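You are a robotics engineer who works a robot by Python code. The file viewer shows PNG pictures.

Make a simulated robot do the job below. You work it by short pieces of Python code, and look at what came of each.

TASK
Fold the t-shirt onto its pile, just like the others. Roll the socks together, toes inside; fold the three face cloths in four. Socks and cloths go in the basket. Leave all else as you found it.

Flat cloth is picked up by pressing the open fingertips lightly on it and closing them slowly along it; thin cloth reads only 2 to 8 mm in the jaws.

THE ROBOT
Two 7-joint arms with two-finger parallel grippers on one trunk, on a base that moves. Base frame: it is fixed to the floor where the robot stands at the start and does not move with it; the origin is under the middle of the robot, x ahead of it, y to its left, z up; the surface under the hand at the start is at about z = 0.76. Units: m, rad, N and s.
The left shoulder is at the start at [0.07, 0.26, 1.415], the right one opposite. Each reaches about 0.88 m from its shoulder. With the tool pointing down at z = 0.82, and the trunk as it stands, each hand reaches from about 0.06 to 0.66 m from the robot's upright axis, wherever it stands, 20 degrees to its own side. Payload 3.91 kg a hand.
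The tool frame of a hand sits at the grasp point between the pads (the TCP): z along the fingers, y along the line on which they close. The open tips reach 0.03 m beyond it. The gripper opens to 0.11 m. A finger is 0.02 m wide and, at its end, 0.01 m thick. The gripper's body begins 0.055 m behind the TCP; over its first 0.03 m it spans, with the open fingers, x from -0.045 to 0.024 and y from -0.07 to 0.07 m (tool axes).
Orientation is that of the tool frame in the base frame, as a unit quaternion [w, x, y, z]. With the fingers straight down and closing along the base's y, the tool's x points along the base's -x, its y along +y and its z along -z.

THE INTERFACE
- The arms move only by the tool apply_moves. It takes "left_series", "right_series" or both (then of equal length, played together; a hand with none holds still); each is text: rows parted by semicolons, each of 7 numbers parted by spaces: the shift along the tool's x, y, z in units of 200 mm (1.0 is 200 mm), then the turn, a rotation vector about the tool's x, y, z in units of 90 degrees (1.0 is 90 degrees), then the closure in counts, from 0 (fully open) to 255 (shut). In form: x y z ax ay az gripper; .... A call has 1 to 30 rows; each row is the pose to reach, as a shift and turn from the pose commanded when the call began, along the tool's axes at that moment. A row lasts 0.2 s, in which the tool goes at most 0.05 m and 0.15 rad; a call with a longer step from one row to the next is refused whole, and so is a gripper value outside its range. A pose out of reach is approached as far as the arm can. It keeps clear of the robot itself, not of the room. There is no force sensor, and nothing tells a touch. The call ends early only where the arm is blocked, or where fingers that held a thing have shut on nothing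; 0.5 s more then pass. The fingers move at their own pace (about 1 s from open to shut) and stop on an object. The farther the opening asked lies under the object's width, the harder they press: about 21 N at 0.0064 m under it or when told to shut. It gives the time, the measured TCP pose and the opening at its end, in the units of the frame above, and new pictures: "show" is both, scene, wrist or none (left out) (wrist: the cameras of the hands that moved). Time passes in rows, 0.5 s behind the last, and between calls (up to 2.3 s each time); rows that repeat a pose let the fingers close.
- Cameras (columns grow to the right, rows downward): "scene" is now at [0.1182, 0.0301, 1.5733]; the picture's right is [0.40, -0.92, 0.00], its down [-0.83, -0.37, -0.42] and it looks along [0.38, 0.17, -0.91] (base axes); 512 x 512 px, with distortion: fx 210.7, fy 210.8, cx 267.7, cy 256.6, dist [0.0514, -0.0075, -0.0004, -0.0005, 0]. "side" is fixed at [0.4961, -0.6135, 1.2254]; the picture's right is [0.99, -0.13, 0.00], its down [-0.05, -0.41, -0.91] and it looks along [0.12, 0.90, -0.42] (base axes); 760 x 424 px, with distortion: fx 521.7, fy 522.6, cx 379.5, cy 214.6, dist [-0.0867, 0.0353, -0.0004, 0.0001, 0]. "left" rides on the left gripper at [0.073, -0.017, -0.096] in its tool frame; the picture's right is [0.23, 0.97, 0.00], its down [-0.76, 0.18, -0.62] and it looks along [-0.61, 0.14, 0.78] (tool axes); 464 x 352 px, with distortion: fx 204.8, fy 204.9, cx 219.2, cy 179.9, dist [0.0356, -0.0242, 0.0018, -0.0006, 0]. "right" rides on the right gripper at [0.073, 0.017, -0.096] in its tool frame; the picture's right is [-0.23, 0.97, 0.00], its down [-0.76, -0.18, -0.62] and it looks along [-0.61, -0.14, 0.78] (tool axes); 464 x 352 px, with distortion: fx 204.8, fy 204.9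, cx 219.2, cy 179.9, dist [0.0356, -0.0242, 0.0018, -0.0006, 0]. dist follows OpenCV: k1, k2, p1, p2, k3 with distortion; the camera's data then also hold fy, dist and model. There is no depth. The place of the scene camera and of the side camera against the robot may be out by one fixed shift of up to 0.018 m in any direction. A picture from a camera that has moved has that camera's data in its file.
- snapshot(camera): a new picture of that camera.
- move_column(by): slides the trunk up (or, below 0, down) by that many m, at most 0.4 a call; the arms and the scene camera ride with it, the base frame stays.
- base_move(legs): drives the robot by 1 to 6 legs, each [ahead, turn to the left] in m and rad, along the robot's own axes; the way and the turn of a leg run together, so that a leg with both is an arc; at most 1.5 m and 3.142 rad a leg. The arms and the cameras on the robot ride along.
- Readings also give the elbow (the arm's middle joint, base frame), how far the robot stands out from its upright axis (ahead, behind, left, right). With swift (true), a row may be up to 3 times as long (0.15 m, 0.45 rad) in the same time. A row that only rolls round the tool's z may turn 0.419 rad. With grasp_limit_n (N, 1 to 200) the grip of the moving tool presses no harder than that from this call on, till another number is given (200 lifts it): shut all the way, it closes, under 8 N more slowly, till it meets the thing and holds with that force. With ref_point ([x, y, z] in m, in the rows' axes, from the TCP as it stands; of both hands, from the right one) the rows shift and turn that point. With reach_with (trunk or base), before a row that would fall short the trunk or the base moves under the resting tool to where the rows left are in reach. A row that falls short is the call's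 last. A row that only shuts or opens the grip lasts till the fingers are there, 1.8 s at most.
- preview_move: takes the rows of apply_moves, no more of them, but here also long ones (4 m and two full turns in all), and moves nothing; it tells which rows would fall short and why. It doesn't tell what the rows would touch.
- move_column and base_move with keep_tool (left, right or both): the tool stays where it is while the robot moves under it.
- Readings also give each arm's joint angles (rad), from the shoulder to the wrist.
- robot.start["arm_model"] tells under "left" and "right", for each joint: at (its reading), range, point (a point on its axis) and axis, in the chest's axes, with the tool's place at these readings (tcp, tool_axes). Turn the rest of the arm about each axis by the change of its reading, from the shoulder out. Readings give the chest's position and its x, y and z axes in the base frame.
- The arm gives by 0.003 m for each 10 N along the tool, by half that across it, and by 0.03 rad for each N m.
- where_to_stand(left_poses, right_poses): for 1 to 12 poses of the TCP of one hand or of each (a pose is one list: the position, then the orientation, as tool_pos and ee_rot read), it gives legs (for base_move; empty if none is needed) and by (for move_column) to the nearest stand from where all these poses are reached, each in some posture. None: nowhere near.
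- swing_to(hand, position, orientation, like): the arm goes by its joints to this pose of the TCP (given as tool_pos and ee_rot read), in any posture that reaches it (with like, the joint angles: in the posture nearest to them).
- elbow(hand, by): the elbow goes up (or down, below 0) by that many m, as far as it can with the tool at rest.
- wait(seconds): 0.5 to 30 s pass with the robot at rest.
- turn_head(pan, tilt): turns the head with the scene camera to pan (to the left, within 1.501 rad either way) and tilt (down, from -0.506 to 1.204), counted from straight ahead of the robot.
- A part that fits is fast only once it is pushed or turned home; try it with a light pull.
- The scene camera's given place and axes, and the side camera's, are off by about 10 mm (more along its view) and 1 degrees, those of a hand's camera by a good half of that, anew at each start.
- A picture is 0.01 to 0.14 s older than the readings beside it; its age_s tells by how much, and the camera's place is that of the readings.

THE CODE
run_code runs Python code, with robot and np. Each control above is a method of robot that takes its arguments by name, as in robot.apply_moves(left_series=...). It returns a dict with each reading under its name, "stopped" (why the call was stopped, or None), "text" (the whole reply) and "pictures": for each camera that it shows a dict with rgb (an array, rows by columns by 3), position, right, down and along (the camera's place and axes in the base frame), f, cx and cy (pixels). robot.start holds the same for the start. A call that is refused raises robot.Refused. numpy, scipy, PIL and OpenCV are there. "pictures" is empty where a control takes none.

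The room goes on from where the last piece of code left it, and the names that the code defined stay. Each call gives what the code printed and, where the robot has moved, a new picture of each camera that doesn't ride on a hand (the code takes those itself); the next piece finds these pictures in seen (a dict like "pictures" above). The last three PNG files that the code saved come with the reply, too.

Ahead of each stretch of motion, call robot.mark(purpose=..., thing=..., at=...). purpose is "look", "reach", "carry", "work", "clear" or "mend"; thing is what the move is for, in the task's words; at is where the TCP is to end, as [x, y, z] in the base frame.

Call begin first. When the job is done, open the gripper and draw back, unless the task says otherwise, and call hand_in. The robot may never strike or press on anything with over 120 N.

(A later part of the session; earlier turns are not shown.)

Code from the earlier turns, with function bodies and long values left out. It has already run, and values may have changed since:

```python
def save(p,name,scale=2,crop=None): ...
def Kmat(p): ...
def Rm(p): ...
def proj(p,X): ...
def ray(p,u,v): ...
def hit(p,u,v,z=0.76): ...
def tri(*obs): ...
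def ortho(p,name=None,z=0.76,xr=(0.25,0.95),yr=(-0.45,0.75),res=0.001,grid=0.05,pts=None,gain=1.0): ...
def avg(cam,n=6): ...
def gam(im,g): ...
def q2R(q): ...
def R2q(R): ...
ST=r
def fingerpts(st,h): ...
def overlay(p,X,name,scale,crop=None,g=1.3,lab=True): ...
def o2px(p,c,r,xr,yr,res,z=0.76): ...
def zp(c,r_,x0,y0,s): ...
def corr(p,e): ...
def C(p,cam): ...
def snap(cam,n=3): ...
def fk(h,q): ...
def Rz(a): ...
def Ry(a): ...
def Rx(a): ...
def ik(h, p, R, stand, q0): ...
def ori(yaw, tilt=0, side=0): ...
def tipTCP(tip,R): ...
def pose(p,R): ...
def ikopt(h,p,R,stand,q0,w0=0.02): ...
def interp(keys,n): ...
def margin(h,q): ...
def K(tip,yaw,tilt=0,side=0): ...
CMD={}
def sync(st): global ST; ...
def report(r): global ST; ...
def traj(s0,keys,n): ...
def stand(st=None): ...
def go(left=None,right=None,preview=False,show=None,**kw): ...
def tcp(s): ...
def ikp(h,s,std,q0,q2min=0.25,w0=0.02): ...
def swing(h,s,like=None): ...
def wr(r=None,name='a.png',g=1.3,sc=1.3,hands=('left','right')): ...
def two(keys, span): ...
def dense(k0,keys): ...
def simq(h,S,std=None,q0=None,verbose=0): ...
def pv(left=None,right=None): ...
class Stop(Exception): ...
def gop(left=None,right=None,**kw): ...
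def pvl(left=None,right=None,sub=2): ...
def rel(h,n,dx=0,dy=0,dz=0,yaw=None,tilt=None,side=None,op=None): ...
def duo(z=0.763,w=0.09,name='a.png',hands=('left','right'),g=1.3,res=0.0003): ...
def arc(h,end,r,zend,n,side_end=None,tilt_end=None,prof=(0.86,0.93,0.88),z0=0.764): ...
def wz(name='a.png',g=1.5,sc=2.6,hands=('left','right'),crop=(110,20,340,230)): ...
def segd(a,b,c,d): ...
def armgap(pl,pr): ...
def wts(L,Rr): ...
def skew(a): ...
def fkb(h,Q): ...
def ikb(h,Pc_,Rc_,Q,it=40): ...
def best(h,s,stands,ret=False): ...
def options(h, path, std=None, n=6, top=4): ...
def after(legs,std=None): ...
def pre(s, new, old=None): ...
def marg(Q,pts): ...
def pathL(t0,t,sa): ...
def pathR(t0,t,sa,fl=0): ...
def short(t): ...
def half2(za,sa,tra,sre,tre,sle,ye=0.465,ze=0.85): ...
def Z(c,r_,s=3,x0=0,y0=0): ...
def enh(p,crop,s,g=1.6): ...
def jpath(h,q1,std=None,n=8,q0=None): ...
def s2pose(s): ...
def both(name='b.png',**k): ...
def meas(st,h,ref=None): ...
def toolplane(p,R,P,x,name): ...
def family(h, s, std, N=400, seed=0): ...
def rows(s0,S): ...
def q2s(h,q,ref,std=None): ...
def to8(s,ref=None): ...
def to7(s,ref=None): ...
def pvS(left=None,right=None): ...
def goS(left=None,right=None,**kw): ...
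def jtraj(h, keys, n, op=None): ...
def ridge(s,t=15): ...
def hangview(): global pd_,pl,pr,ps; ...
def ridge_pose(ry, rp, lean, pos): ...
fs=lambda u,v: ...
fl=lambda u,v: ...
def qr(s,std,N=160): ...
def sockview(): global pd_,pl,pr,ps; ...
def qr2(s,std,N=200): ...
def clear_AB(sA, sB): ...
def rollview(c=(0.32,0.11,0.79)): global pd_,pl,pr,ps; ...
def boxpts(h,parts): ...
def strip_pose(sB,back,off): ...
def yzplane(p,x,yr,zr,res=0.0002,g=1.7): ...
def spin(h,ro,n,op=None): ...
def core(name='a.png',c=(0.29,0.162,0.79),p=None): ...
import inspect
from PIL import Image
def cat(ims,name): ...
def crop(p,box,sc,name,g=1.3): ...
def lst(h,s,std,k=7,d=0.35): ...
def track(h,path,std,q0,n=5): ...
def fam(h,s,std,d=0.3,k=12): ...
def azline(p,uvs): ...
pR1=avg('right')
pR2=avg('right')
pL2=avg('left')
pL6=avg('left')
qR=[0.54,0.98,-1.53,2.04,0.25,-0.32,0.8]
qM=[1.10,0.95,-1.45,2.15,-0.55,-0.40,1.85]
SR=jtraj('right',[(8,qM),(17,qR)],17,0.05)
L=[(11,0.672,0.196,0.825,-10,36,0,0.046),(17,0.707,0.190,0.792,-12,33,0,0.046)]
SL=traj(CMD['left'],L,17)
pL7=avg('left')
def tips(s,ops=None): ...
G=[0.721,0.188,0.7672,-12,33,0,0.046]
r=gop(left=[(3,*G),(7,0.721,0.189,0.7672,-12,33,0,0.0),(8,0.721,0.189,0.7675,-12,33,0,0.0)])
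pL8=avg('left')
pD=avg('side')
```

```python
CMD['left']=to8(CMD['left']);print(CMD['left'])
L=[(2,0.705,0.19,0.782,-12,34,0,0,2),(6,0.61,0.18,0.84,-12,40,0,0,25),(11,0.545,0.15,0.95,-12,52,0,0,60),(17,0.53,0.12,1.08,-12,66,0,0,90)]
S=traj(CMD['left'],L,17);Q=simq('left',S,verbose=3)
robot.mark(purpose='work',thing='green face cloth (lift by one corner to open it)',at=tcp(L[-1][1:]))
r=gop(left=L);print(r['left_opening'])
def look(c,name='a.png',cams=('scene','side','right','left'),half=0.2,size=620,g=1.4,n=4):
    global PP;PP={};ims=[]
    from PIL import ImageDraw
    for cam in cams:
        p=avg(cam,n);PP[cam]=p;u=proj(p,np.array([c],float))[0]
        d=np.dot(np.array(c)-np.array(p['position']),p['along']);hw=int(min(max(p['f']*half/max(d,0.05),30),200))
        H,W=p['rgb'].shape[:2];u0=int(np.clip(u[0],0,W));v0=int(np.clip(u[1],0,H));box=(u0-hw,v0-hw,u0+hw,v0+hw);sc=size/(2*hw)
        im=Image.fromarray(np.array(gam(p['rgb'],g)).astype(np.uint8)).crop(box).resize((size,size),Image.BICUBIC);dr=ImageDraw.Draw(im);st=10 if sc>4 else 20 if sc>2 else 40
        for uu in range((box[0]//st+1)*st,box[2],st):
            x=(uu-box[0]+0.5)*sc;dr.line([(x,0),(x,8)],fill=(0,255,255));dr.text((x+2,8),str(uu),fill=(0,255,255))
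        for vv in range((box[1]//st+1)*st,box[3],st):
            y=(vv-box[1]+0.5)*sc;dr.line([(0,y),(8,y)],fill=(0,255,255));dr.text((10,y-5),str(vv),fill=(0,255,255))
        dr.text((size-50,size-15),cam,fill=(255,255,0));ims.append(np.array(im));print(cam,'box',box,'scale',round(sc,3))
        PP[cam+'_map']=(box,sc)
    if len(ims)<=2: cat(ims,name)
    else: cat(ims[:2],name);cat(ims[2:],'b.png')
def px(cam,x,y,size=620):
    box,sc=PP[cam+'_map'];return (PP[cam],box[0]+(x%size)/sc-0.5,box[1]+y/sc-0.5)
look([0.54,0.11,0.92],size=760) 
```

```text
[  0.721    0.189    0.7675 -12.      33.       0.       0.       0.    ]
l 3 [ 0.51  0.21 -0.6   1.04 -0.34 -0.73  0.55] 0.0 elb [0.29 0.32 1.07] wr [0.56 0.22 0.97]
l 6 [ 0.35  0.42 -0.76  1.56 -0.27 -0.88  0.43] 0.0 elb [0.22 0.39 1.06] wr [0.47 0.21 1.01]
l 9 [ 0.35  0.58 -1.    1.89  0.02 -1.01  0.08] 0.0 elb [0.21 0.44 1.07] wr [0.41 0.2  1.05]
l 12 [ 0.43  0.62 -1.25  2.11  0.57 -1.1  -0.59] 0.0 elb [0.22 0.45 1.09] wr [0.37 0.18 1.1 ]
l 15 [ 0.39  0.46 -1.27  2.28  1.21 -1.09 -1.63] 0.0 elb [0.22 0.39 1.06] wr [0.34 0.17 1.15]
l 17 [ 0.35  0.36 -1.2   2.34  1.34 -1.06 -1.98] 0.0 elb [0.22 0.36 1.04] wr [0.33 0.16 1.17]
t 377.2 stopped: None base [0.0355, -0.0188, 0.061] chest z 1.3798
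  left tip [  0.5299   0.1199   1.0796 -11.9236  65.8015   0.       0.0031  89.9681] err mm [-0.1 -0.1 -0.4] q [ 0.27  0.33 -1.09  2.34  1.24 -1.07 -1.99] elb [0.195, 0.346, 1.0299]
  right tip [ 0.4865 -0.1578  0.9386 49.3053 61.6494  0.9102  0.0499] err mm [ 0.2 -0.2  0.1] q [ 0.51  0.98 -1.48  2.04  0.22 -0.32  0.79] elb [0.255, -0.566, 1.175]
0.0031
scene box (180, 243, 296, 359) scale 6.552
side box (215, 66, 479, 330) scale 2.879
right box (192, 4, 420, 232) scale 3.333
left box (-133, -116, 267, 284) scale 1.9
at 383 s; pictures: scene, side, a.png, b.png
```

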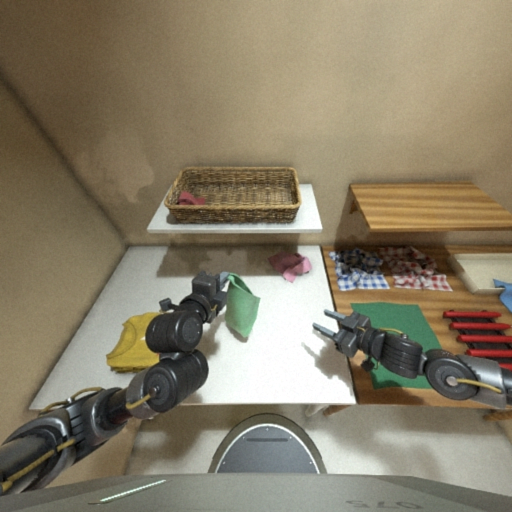

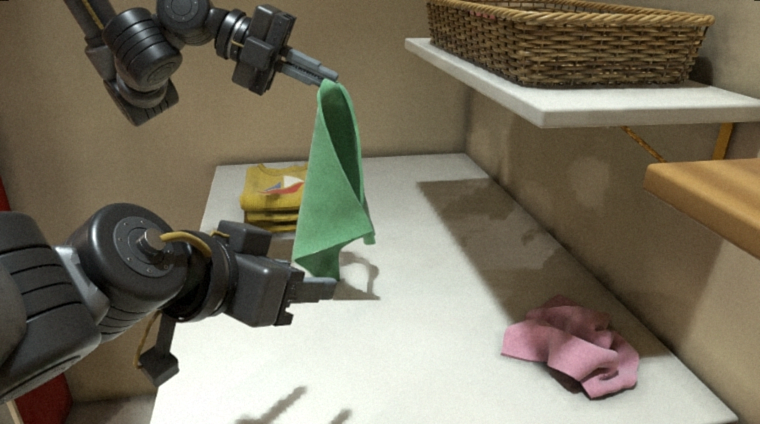

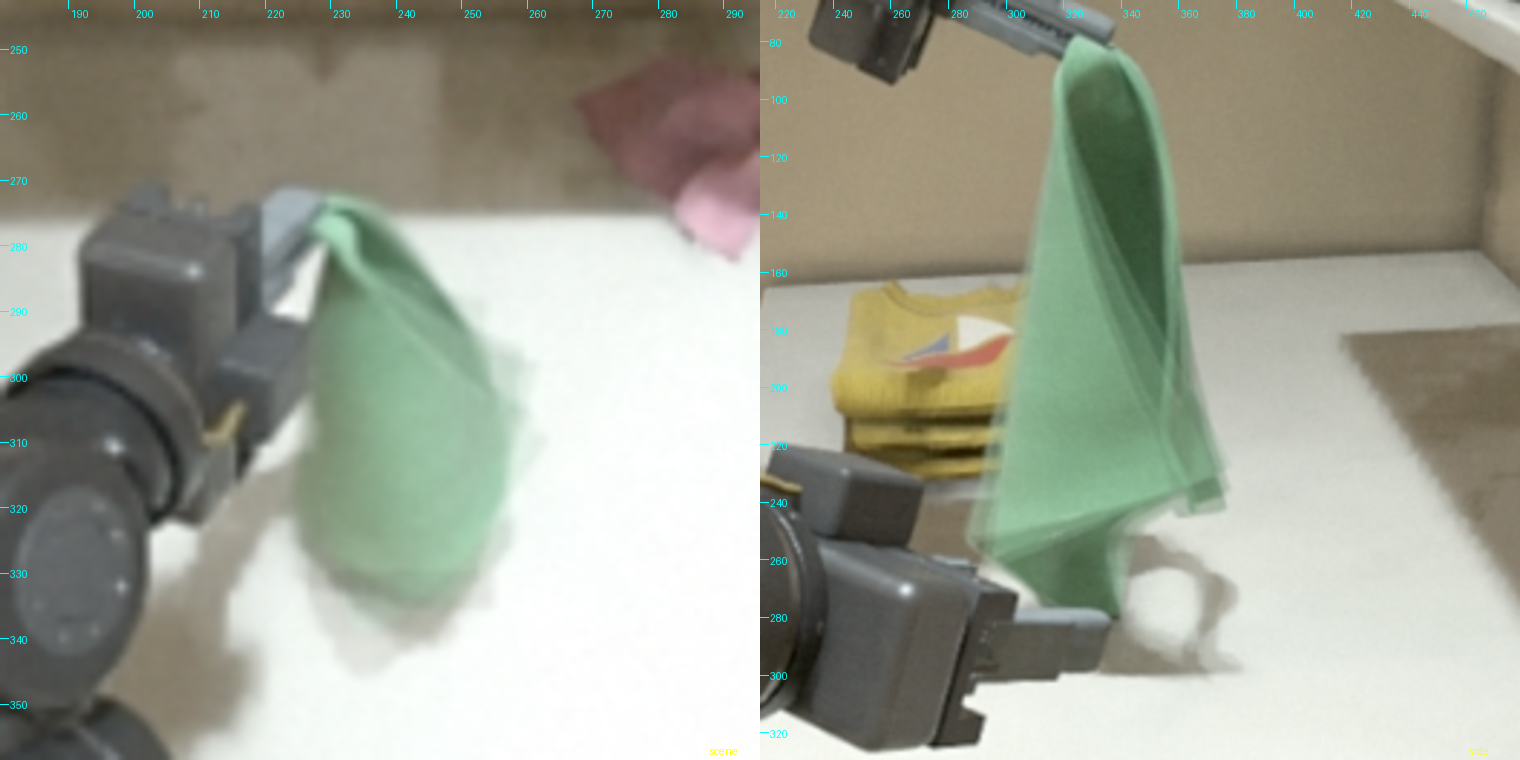

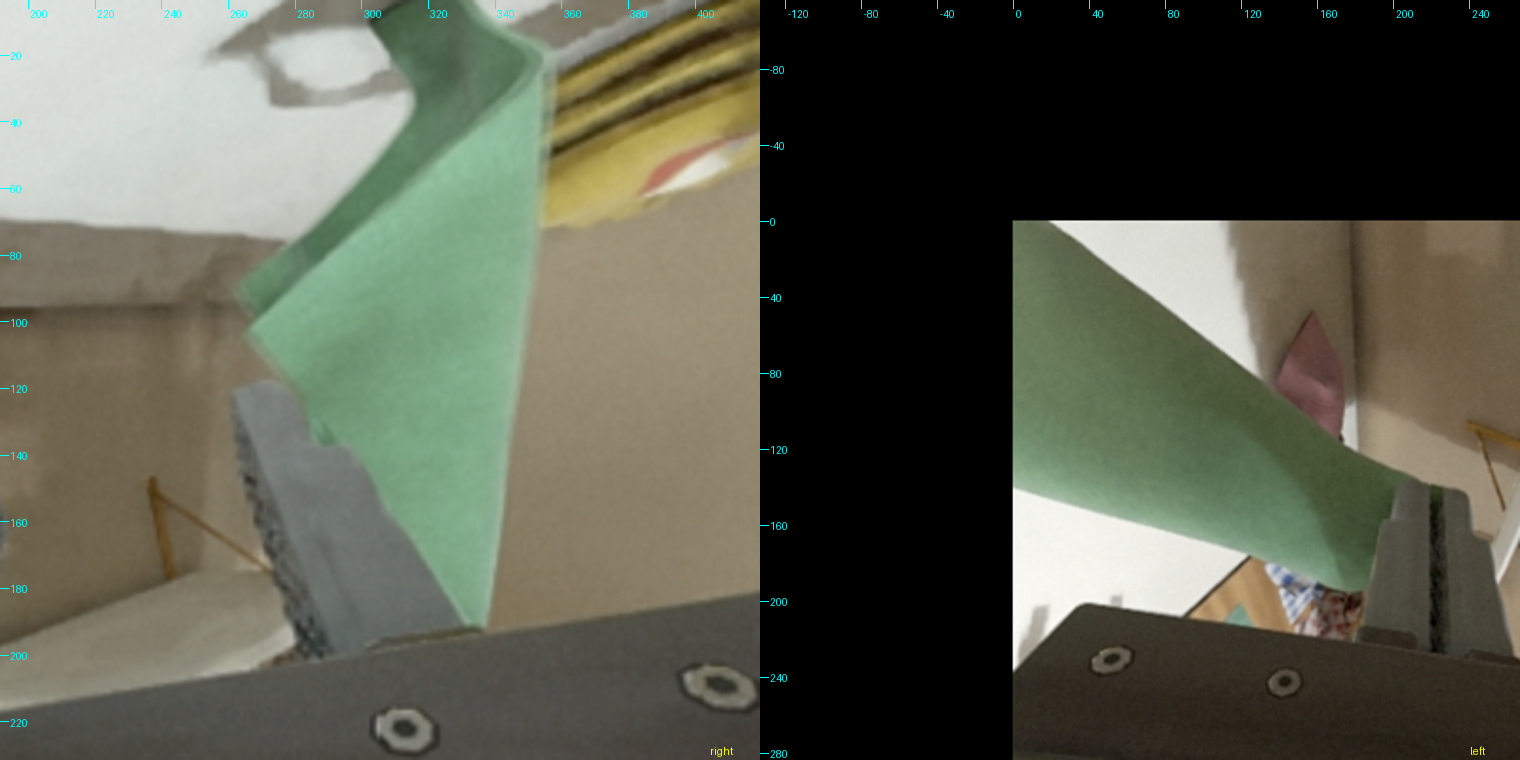

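```python
look([0.55,0.08,0.90],cams=('scene','side','right'),half=0.16,size=760,n=1)
```

```text
scene box (203, 257, 293, 347) scale 8.444
side box (248, 110, 464, 326) scale 3.519
right box (194, 12, 386, 204) scale 3.958
at 383 s; pictures: a.png, b.png
```

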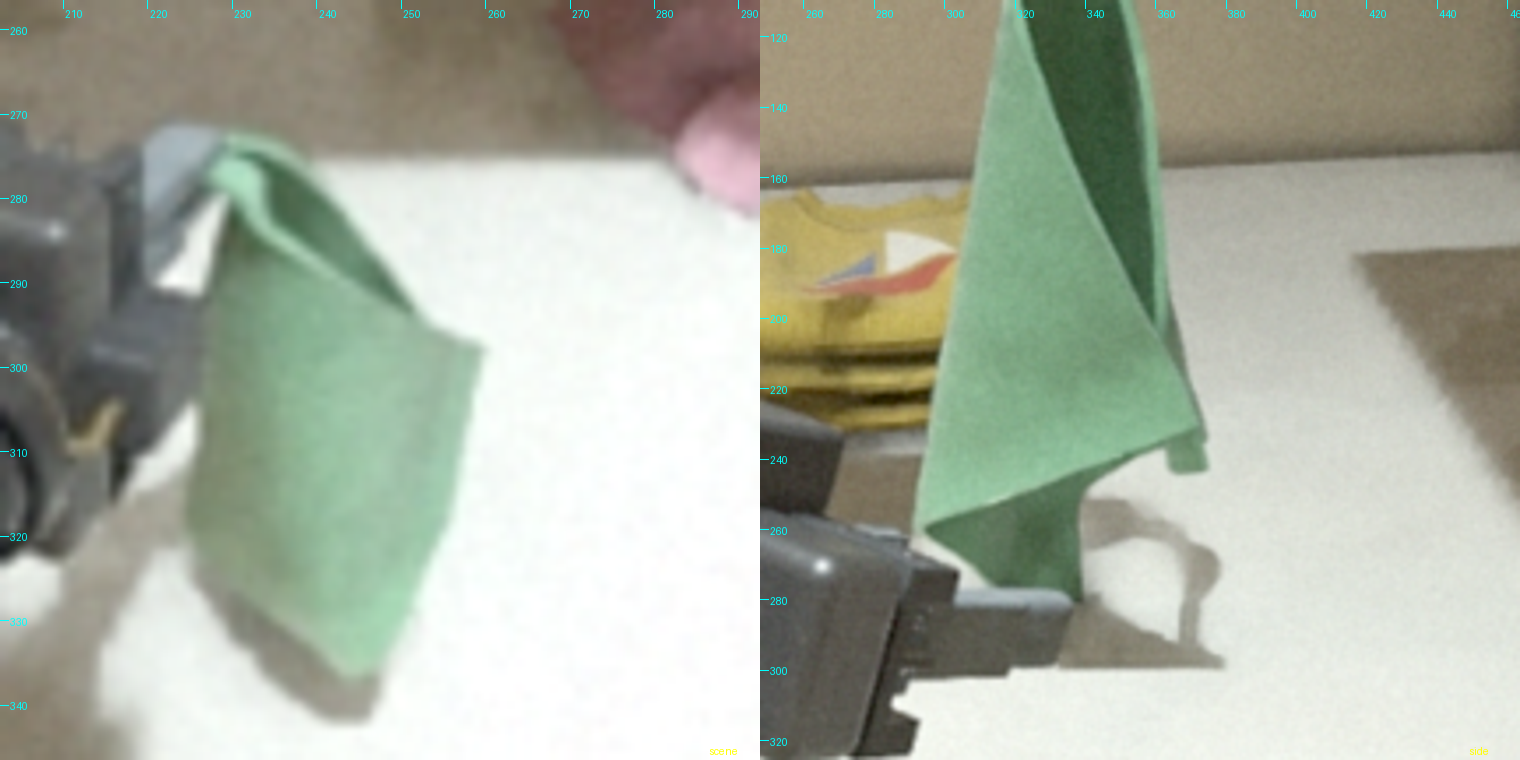

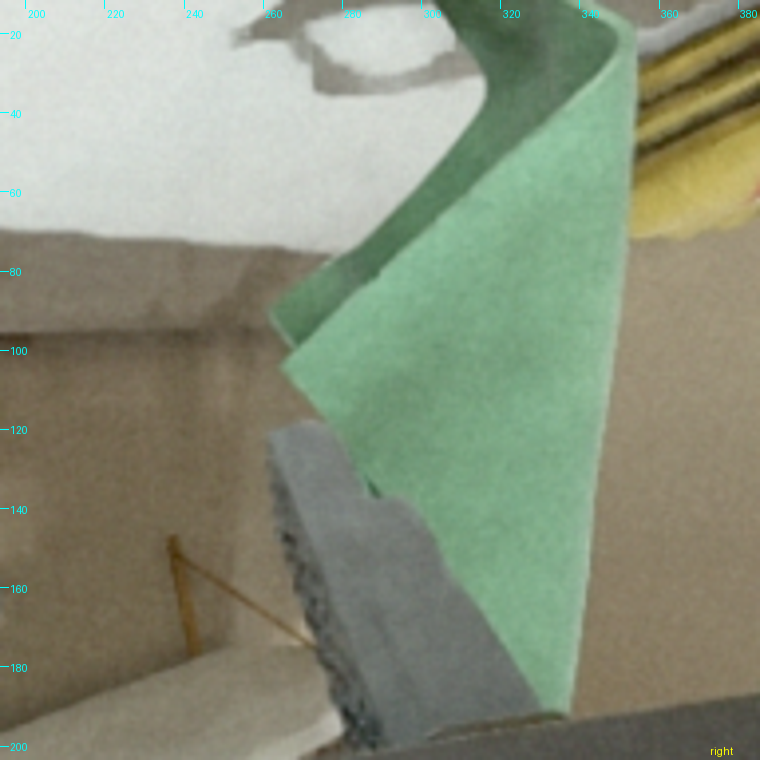

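```python
S_=lambda x,y:px('scene',x,y,760);D_=lambda x,y:px('side',x,y,760);R_=lambda x,y:px('right',x,y,760)
print('C2',tri(S_(487,347),D_(1199,425),R_(281,368)))
print('C2 s+r',tri(S_(487,347),R_(281,368)),' d+r',tri(D_(1199,425),R_(281,368)),' s+d',tri(S_(487,347),D_(1199,425)))
print('C3a',tri(D_(1208,470),R_(269,315)),'C3b',tri(D_(1171,470),R_(269,315)))
print('bend',tri(S_(355,675),D_(918,530),R_(630,35)))
print('tipL in side',proj(PP['side'],np.array([CMD['left'][:3]])),'tipR',proj(PP['side'],tips(CMD['right'])))
for nm,uv in (('sh1',(232,40)),('sh2',(314,92))): print(nm,hit(*R_(*uv),0.76))
print(hit(*D_(1225,665),0.76),hit(*D_(1220,565),0.76))
```

```text
C2 (array([0.5725, 0.0418, 0.8924]), [array([-0.5,  0.8]), array([2.1, 4. ]), array([1.2, 4.1])])
C2 s+r (array([0.5762, 0.0417, 0.8867]), [array([-0.4,  0.7]), array([-1.4,  1.1])])  d+r (array([0.5736, 0.0491, 0.8895]), [array([2.2, 3.5]), array([2.8, 2.3])])  s+d (array([0.57  , 0.0394, 0.9006]), [array([0. , 0.2]), array([ 0.5, -0.3])])
C3a (array([0.5772, 0.0518, 0.8673]), [array([2. , 3.4]), array([2.6, 2.3])]) C3b (array([0.5615, 0.0314, 0.8753]), [array([3.2, 5.9]), array([4.6, 4.2])])
bend (array([0.4553, 0.0871, 0.8247]), [array([-0.4,  1.1]), array([2.4, 4.9]), array([1.1, 7.3])])
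tipL in side [[337.0452  90.8495]] tipR [[335.3288 284.3327]
 [330.115  303.6427]
 [296.9582 269.859 ]
 [292.0342 288.3107]]
sh1 [0.5774 0.0517 0.76  ]
sh2 [0.5873 0.1273 0.76  ]
[0.5846 0.077  0.76  ] [0.5934 0.1646 0.76  ]
at 383 s; pictures: none, as the robot has not moved
```

```python
print(ST['text'].split('left joints allow')[1][:60])
for tg in ([0.52,0.10,1.09,-40,62,0,0,135],[0.52,0.10,1.09,-55,62,0,0,120],[0.50,0.10,1.09,-70,62,0,0,110],[0.53,0.10,1.09,-30,60,0,0,150]):
    L=[(10,*tg)];S=traj(CMD['left'],L,10);Q=simq('left',S,verbose=10);print(pv(left=L))
```

```text
a turn about the tool's z of: [1.047, -4.887]
trunk travel 
l 10 [ 1.07  0.86 -1.68  2.31 -0.   -0.79 -1.12] 0.0 elb [0.31 0.52 1.25] wr [0.37 0.22 1.19]
every row is in reach
l 10 [ 1.17  0.92 -1.69  2.21 -0.15 -0.4  -0.84] 0.0 elb [0.3  0.54 1.28] wr [0.41 0.26 1.19]
every row is in reach
l 10 [ 1.24  0.94 -1.71  2.12 -0.24 -0.06 -0.75] 0.0 elb [0.3  0.54 1.29] wr [0.43 0.28 1.19]
step too long left [0.003 0.163]
l 10 [ 1.09  0.78 -1.71  2.33  0.03 -1.05 -1.3 ] 0.0 elb [0.33 0.5  1.24] wr [0.36 0.2  1.2 ]
step too long left [0.002 0.165]
at 383 s; pictures: scene, side
```

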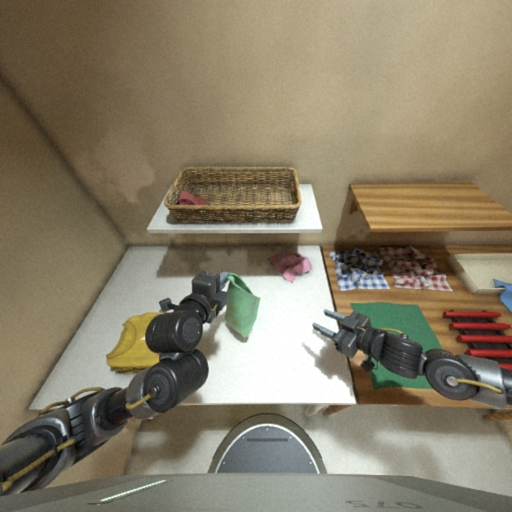

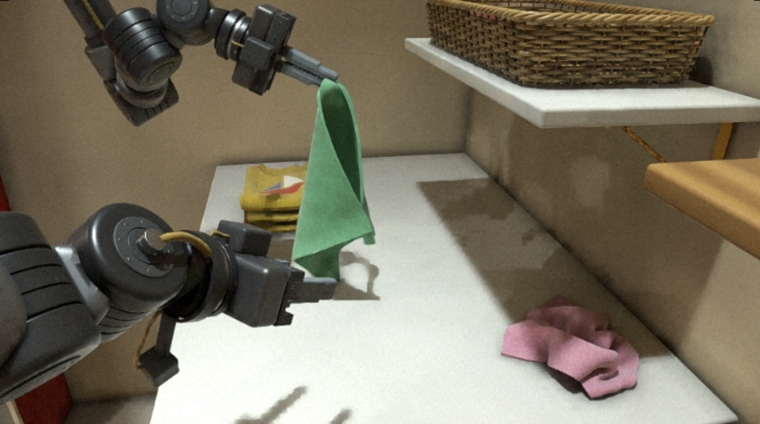

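```python
L=[(14,0.52,0.10,1.11,-45,62,0,0,138)]
robot.mark(purpose='work',thing='green face cloth (turn the second corner toward the right hand)',at=tcp(L[-1][1:]))
r=gop(left=L);print(r['left_opening'])
```

```text
t 385.9 stopped: None base [0.0355, -0.0188, 0.061] chest z 1.3793
  left tip [  0.5194   0.1002   1.1093 -44.9575  61.787    0.       0.0031 138.1135] err mm [-0.6  0.2 -0.7] q [ 1.19  0.89 -1.7   2.32 -0.12 -0.68 -1.06] elb [0.312, 0.533, 1.279]
  right tip [ 0.4865 -0.1577  0.9388 49.3053 61.6494  0.9102  0.0499] err mm [ 0.2 -0.1  0.3] q [ 0.51  0.98 -1.48  2.04  0.22 -0.32  0.79] elb [0.255, -0.566, 1.174]
0.0031
at 386 s; pictures: scene, side
```

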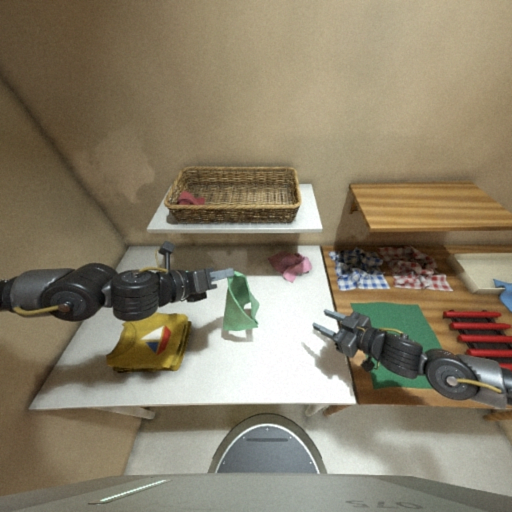

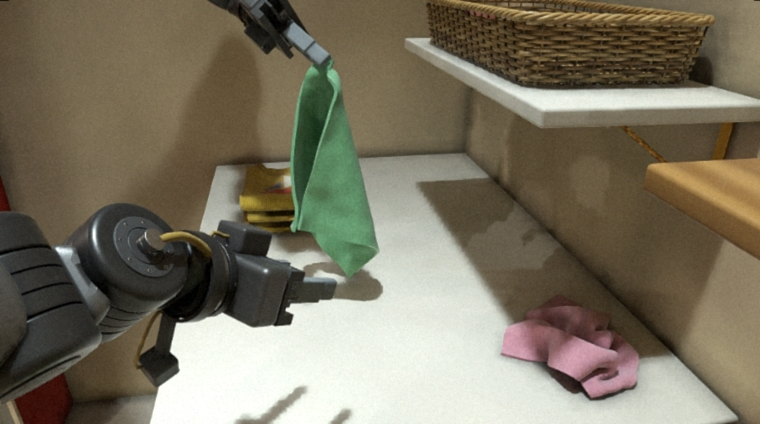

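```python
look([0.52,0.07,0.92],cams=('scene','side','right','left'),half=0.18,size=760,n=1)
```

```text
scene box (196, 254, 302, 360) scale 7.17
side box (210, 85, 460, 335) scale 3.04
right box (192, 0, 424, 232) scale 3.276
left box (14, 52, 262, 300) scale 3.065
at 387 s; pictures: a.png, b.png
```

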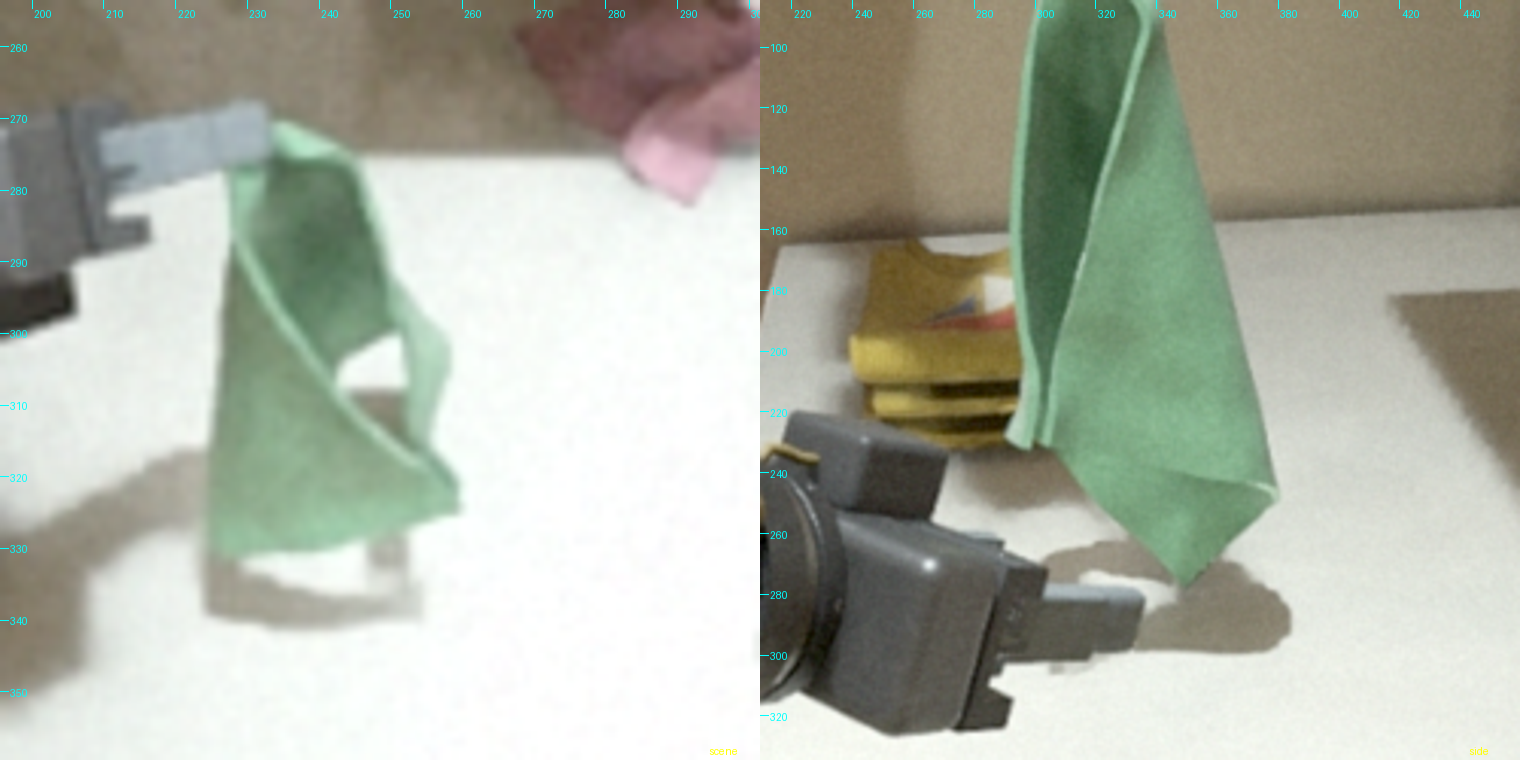

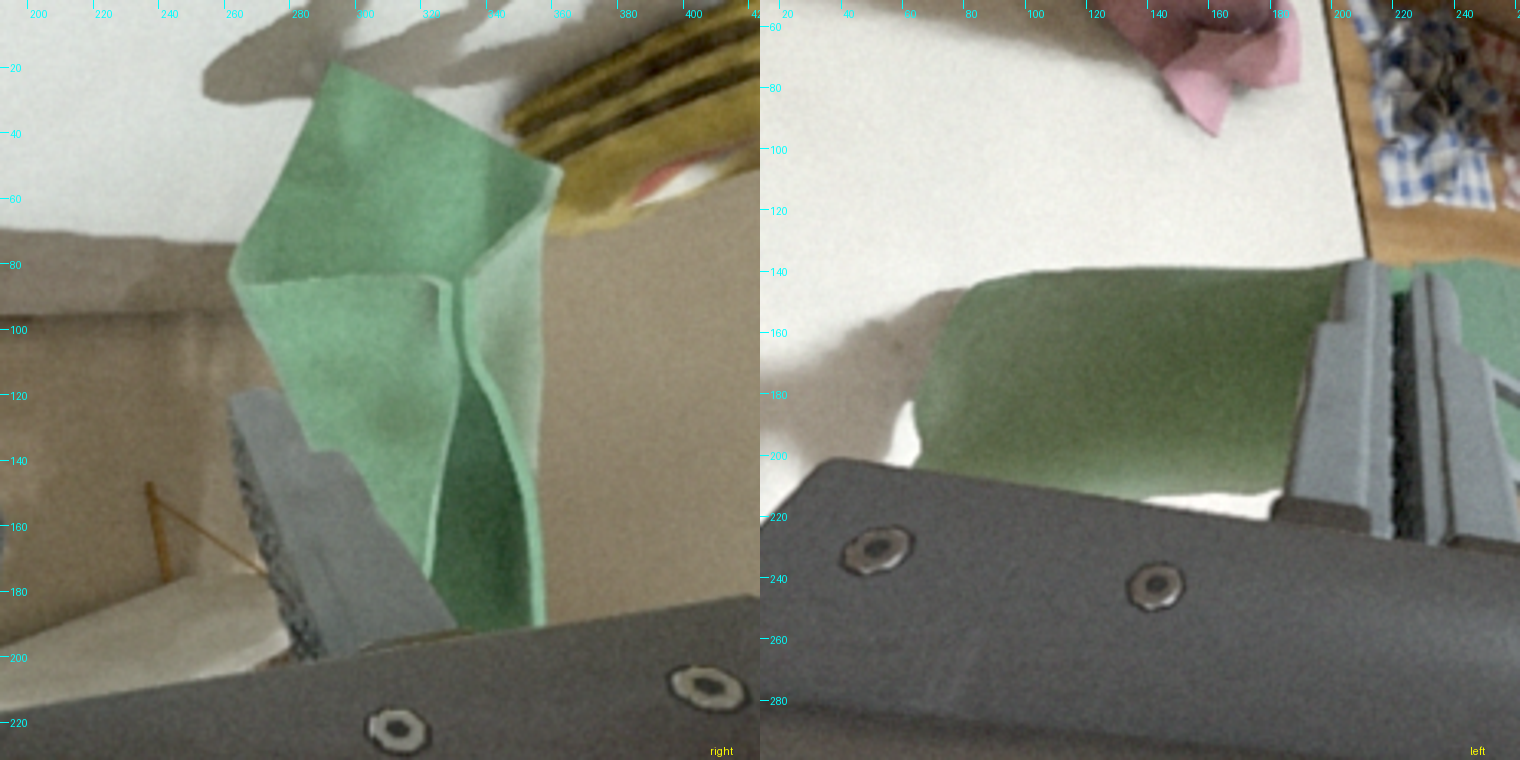

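```python
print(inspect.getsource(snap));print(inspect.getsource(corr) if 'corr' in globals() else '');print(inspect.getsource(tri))
def fcorn(s):
    p,R=s2pose(np.array(s,float));c=p+R[:,2]*0.03;o=s[6]/2
    return np.array([c+R[:,1]*sg*(o+d)+R[:,0]*e for sg in(-1,1) for d in(0,0.01) for e in(-0.01,0.01)])
pD=avg('side')
sl=CMD['left'].copy();sl[6]=0.003
overlay(pD,fcorn(sl),'a.png',10,crop=(280,20,370,100))
overlay(pD,fcorn(CMD['right']),'b.png',10,crop=(270,250,360,320))
```

```text
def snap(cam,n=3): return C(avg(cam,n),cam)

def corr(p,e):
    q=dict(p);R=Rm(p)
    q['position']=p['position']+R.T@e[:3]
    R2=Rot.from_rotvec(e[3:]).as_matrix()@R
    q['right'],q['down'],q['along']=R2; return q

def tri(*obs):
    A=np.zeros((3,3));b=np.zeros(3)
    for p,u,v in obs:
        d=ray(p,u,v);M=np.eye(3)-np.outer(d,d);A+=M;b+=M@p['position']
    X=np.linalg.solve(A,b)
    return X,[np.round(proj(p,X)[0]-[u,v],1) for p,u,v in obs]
at 387 s; pictures: a.png, b.png
```

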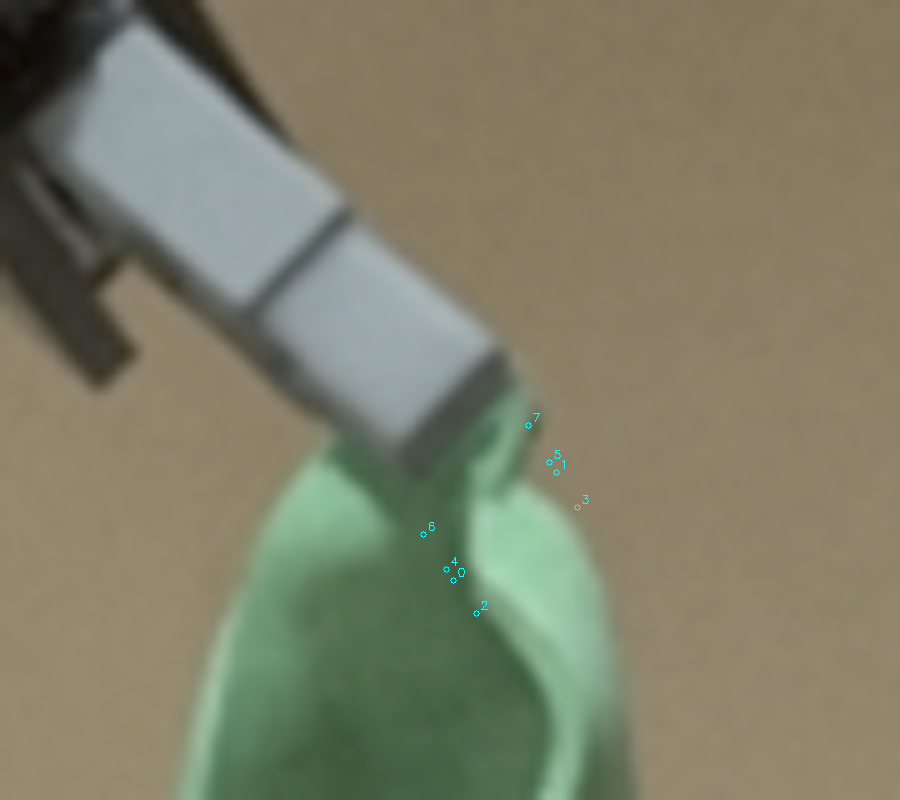

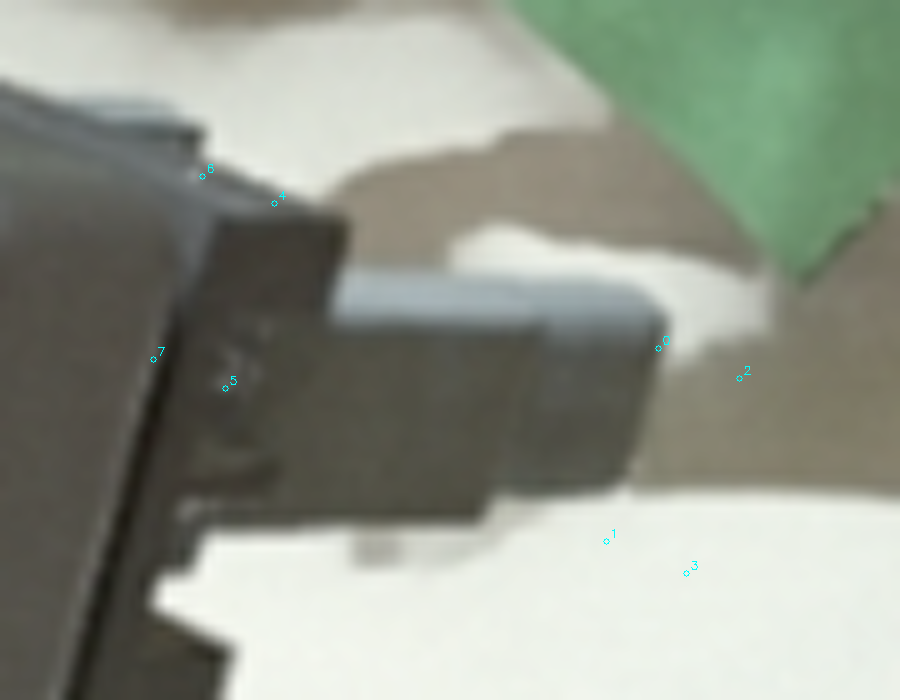

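```python
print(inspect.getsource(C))
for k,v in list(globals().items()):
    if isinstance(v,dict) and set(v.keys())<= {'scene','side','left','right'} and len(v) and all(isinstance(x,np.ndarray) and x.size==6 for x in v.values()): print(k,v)
src=inspect.getsource(look).replace("p=avg(cam,n)","p=snap(cam,n)");exec(src)
pD=snap('side')
overlay(pD,fcorn(sl),'a.png',10,crop=(280,20,370,100))
overlay(pD,fcorn(CMD['right']),'b.png',10,crop=(270,250,360,320))
cR1=C(pR1,'right');cR2=C(pR2,'right');cL2=C(pL2,'left')
print('shelf FL top',tri((cR1,311.3,71.8),(cL2,122.8,174.3)))
print('rim FL',tri((cR1,305.5,112.5),(cR2,228,31)))
print(tri((C(pL6,'left'),223.5,91.8),(C(pL7,'left'),110+583/5-0.5,40+411/5-0.5),(cR1,167.3,37.2),(pD,436,247.5)))
```

```text
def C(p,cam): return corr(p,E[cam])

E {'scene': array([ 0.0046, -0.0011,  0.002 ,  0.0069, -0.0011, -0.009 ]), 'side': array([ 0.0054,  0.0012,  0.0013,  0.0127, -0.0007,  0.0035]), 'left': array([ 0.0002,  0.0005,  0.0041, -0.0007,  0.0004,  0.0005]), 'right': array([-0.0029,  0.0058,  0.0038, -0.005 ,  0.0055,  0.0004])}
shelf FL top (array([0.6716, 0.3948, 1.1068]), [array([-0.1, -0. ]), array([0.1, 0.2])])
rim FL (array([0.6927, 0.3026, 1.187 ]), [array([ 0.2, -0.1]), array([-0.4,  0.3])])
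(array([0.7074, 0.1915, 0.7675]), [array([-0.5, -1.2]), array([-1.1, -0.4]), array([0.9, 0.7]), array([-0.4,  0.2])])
at 387 s; pictures: a.png, b.png
```

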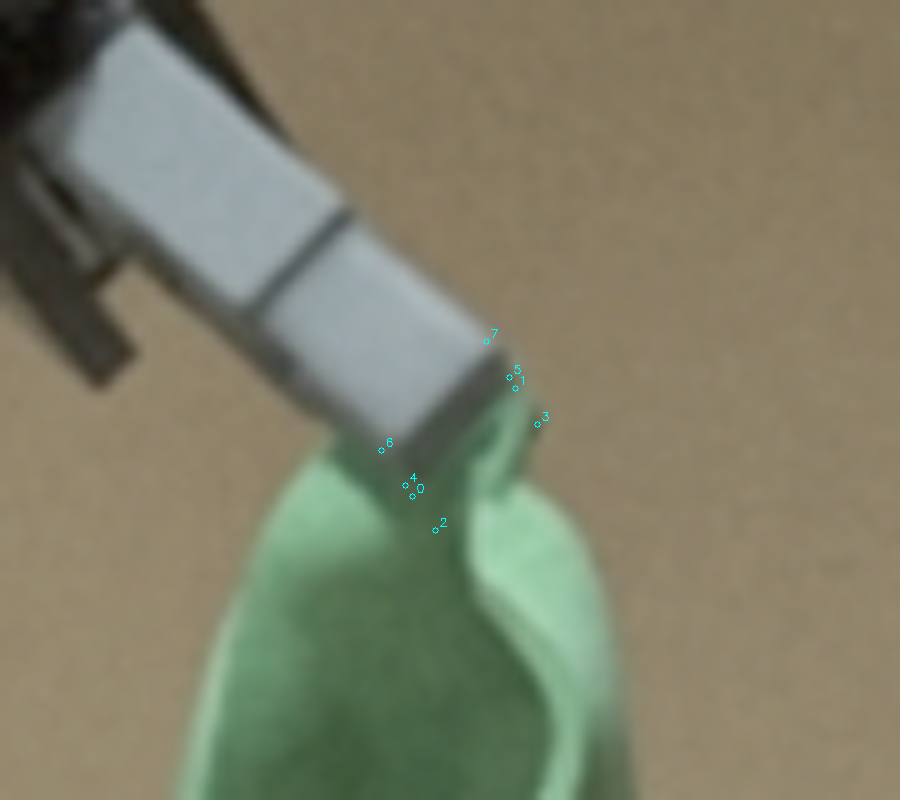

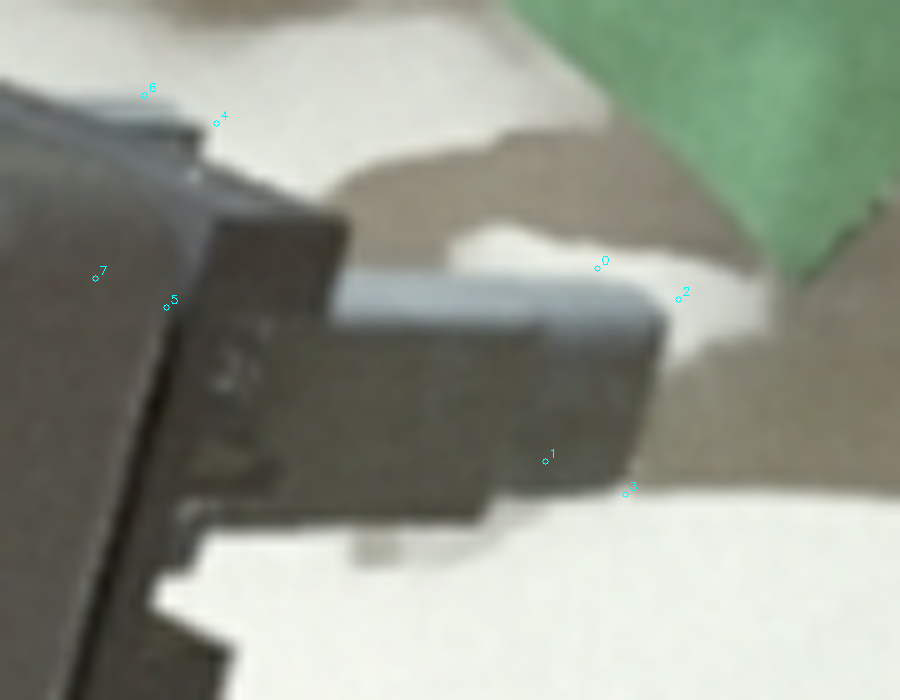

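```python
look([0.48,0.06,0.93],cams=('scene','side','right'),half=0.10,size=760,n=3)
```

```text
scene box (218, 285, 280, 347) scale 12.258
side box (231, 129, 373, 271) scale 5.352
right box (267, 39, 413, 185) scale 5.205
at 387 s; pictures: a.png, b.png
```

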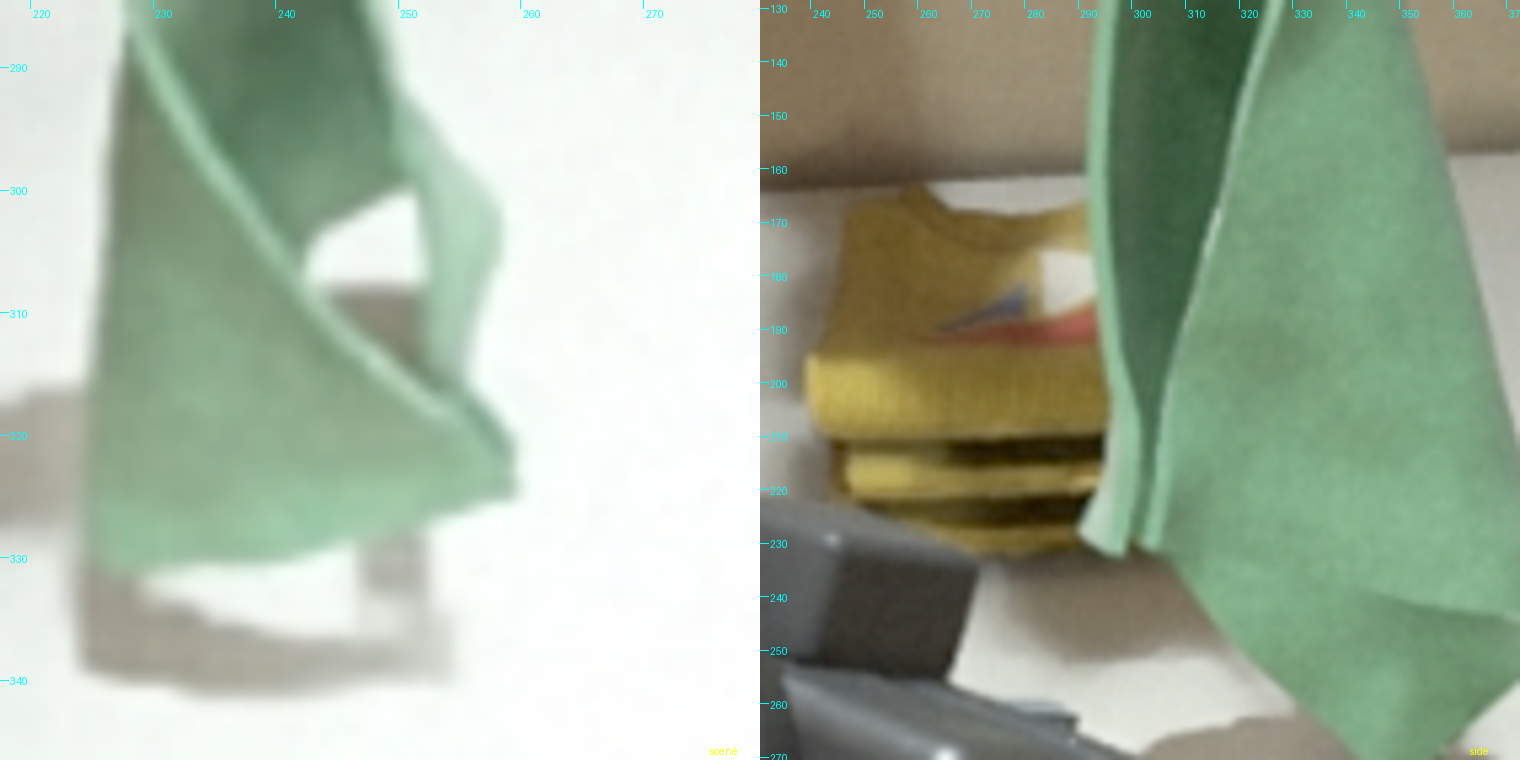

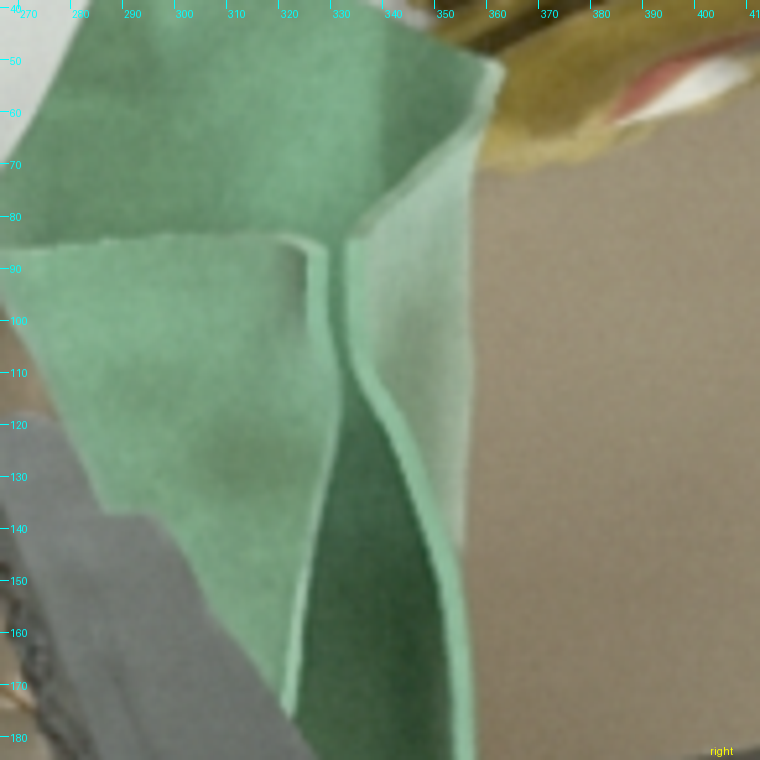

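```python
def pdist(P,u):
    a=P[:-1];b=P[1:];d=b-a;t=np.clip(((u[:,None]-a)*d).sum(2)/(d*d).sum(1),0,1)
    return np.linalg.norm(u[:,None]-(a+t[...,None]*d),axis=2).min(1)
def curve(ref,others,rng=(0.1,1.2)):
    out=[];ts=np.arange(rng[0],rng[1],0.0005)
    for p,u,v in ref:
        d=ray(p,u,v);d=d/np.linalg.norm(d);X=np.array(p['position'])+ts[:,None]*d;c=0
        for o in others:
            q=o[0][0];P=np.array([[a[1],a[2]] for a in o]);dd=np.abs((X-np.array(q['position']))@np.array(q['along']))
            c=c+(pdist(P,proj(q,X))*dd/q['f'])**2
        i=np.nanargmin(c);out.append(X[i]);print('  ',np.round(X[i],4),'res mm',round(1000*np.sqrt(c[i]),1))
    return np.array(out)
nD=[D_(*a) for a in((1106,10),(1101,130),(1100,250),(1107,340),(1125,420),(1128,470),(1121,548))]
nR=[R_(*a) for a in((465,755),(456,620),(425,500),(395,420),(365,365),(355,320),(353,243))]
nS=[S_(*a) for a in((128,20),(180,115),(245,210),(315,305),(385,370),(445,412),(490,455),(518,492))]
fD=[D_(*a) for a in((1272,10),(1238,130),(1208,250),(1180,340),(1162,420),(1158,480),(1151,546))]
fR=[R_(*a) for a in((288,715),(305,580),(325,470),(338,400),(326,340),(317,300),(317,250))]
fS=[S_(*a) for a in((362,0),(395,110),(415,190),(428,280),(437,370),(475,410),(512,455))]
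print('near');En=curve(nD,[nR,nS]);print('far');Ef=curve(fD,[fR,fS])
print(tri(S_(518,492),D_(1121,550),R_(353,243)))
print('bend near',tri(S_(105,565),R_(497,65)))
```

```text
near
   [0.475  0.0835 1.024 ] res mm 3.0
   [0.4721 0.074  0.9953] res mm 2.1
   [0.4705 0.059  0.9684] res mm 3.0
   [0.4712 0.0478 0.9482] res mm 2.7
   [0.4746 0.042  0.9284] res mm 3.3
   [0.4747 0.0372 0.9166] res mm 3.9
   [0.4719 0.0293 0.8984] res mm 2.9
far
   [0.5167 0.0661 1.0275] res mm 11.4
   [0.5068 0.0546 1.0003] res mm 2.3
   [0.4978 0.0517 0.9699] res mm 2.5
   [0.4896 0.0498 0.9465] res mm 3.2
   [0.4839 0.0435 0.9272] res mm 2.9
   [0.4821 0.0366 0.9136] res mm 3.5
   [0.4795 0.03   0.8982] res mm 3.2
(array([0.4718, 0.0285, 0.8975]), [array([ 0.1, -0.7]), array([0. , 0.5]), array([ 1.9, -0.8])])
bend near (array([0.4663, 0.1461, 0.8453]), [array([ 0.1, -0.3]), array([ 0.8, -0.6])])
at 387 s; pictures: none, as the robot has not moved
```

```python
Rr=[(9,0.470,0.025,0.992,88,66,0,0.022)]
robot.mark(purpose='reach',thing='green face cloth (second corner)',at=tcp([0.469,0.051,0.897,88,66,0,0.02]))
S=traj(CMD['right'],Rr,9);Q=simq('right',S,verbose=9)
r=gop(right=Rr)
pr=snap('right')
overlay(pr,np.vstack([En,Ef,tips([0.470,0.078,0.972,88,66,0,0.022])]),'a.png',4,crop=(100,0,360,230))
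```

```text
r 9 [ 0.88  0.63 -1.53  1.85 -0.3   0.01  0.87] 0.0 elb [ 0.38 -0.46  1.18] wr [ 0.46 -0.18  1.08]
t 389.4 stopped: None base [0.0355, -0.0188, 0.061] chest z 1.3794
  left tip [  0.5196   0.1      1.1099 -44.8764  61.7194   0.       0.0031 138.1947] err mm [-0.4 -0.  -0.1] q [ 1.19  0.89 -1.7   2.32 -0.12 -0.68 -1.06] elb [0.313, 0.532, 1.279]
  right tip [ 0.4697  0.0246  0.992  87.6923 65.8709  0.4332  0.0232] err mm [-0.3 -0.4  0. ] q [ 0.88  0.63 -1.52  1.85 -0.31  0.01  0.87] elb [0.382, -0.459, 1.174]
at 389 s; pictures: scene, side, a.png
```

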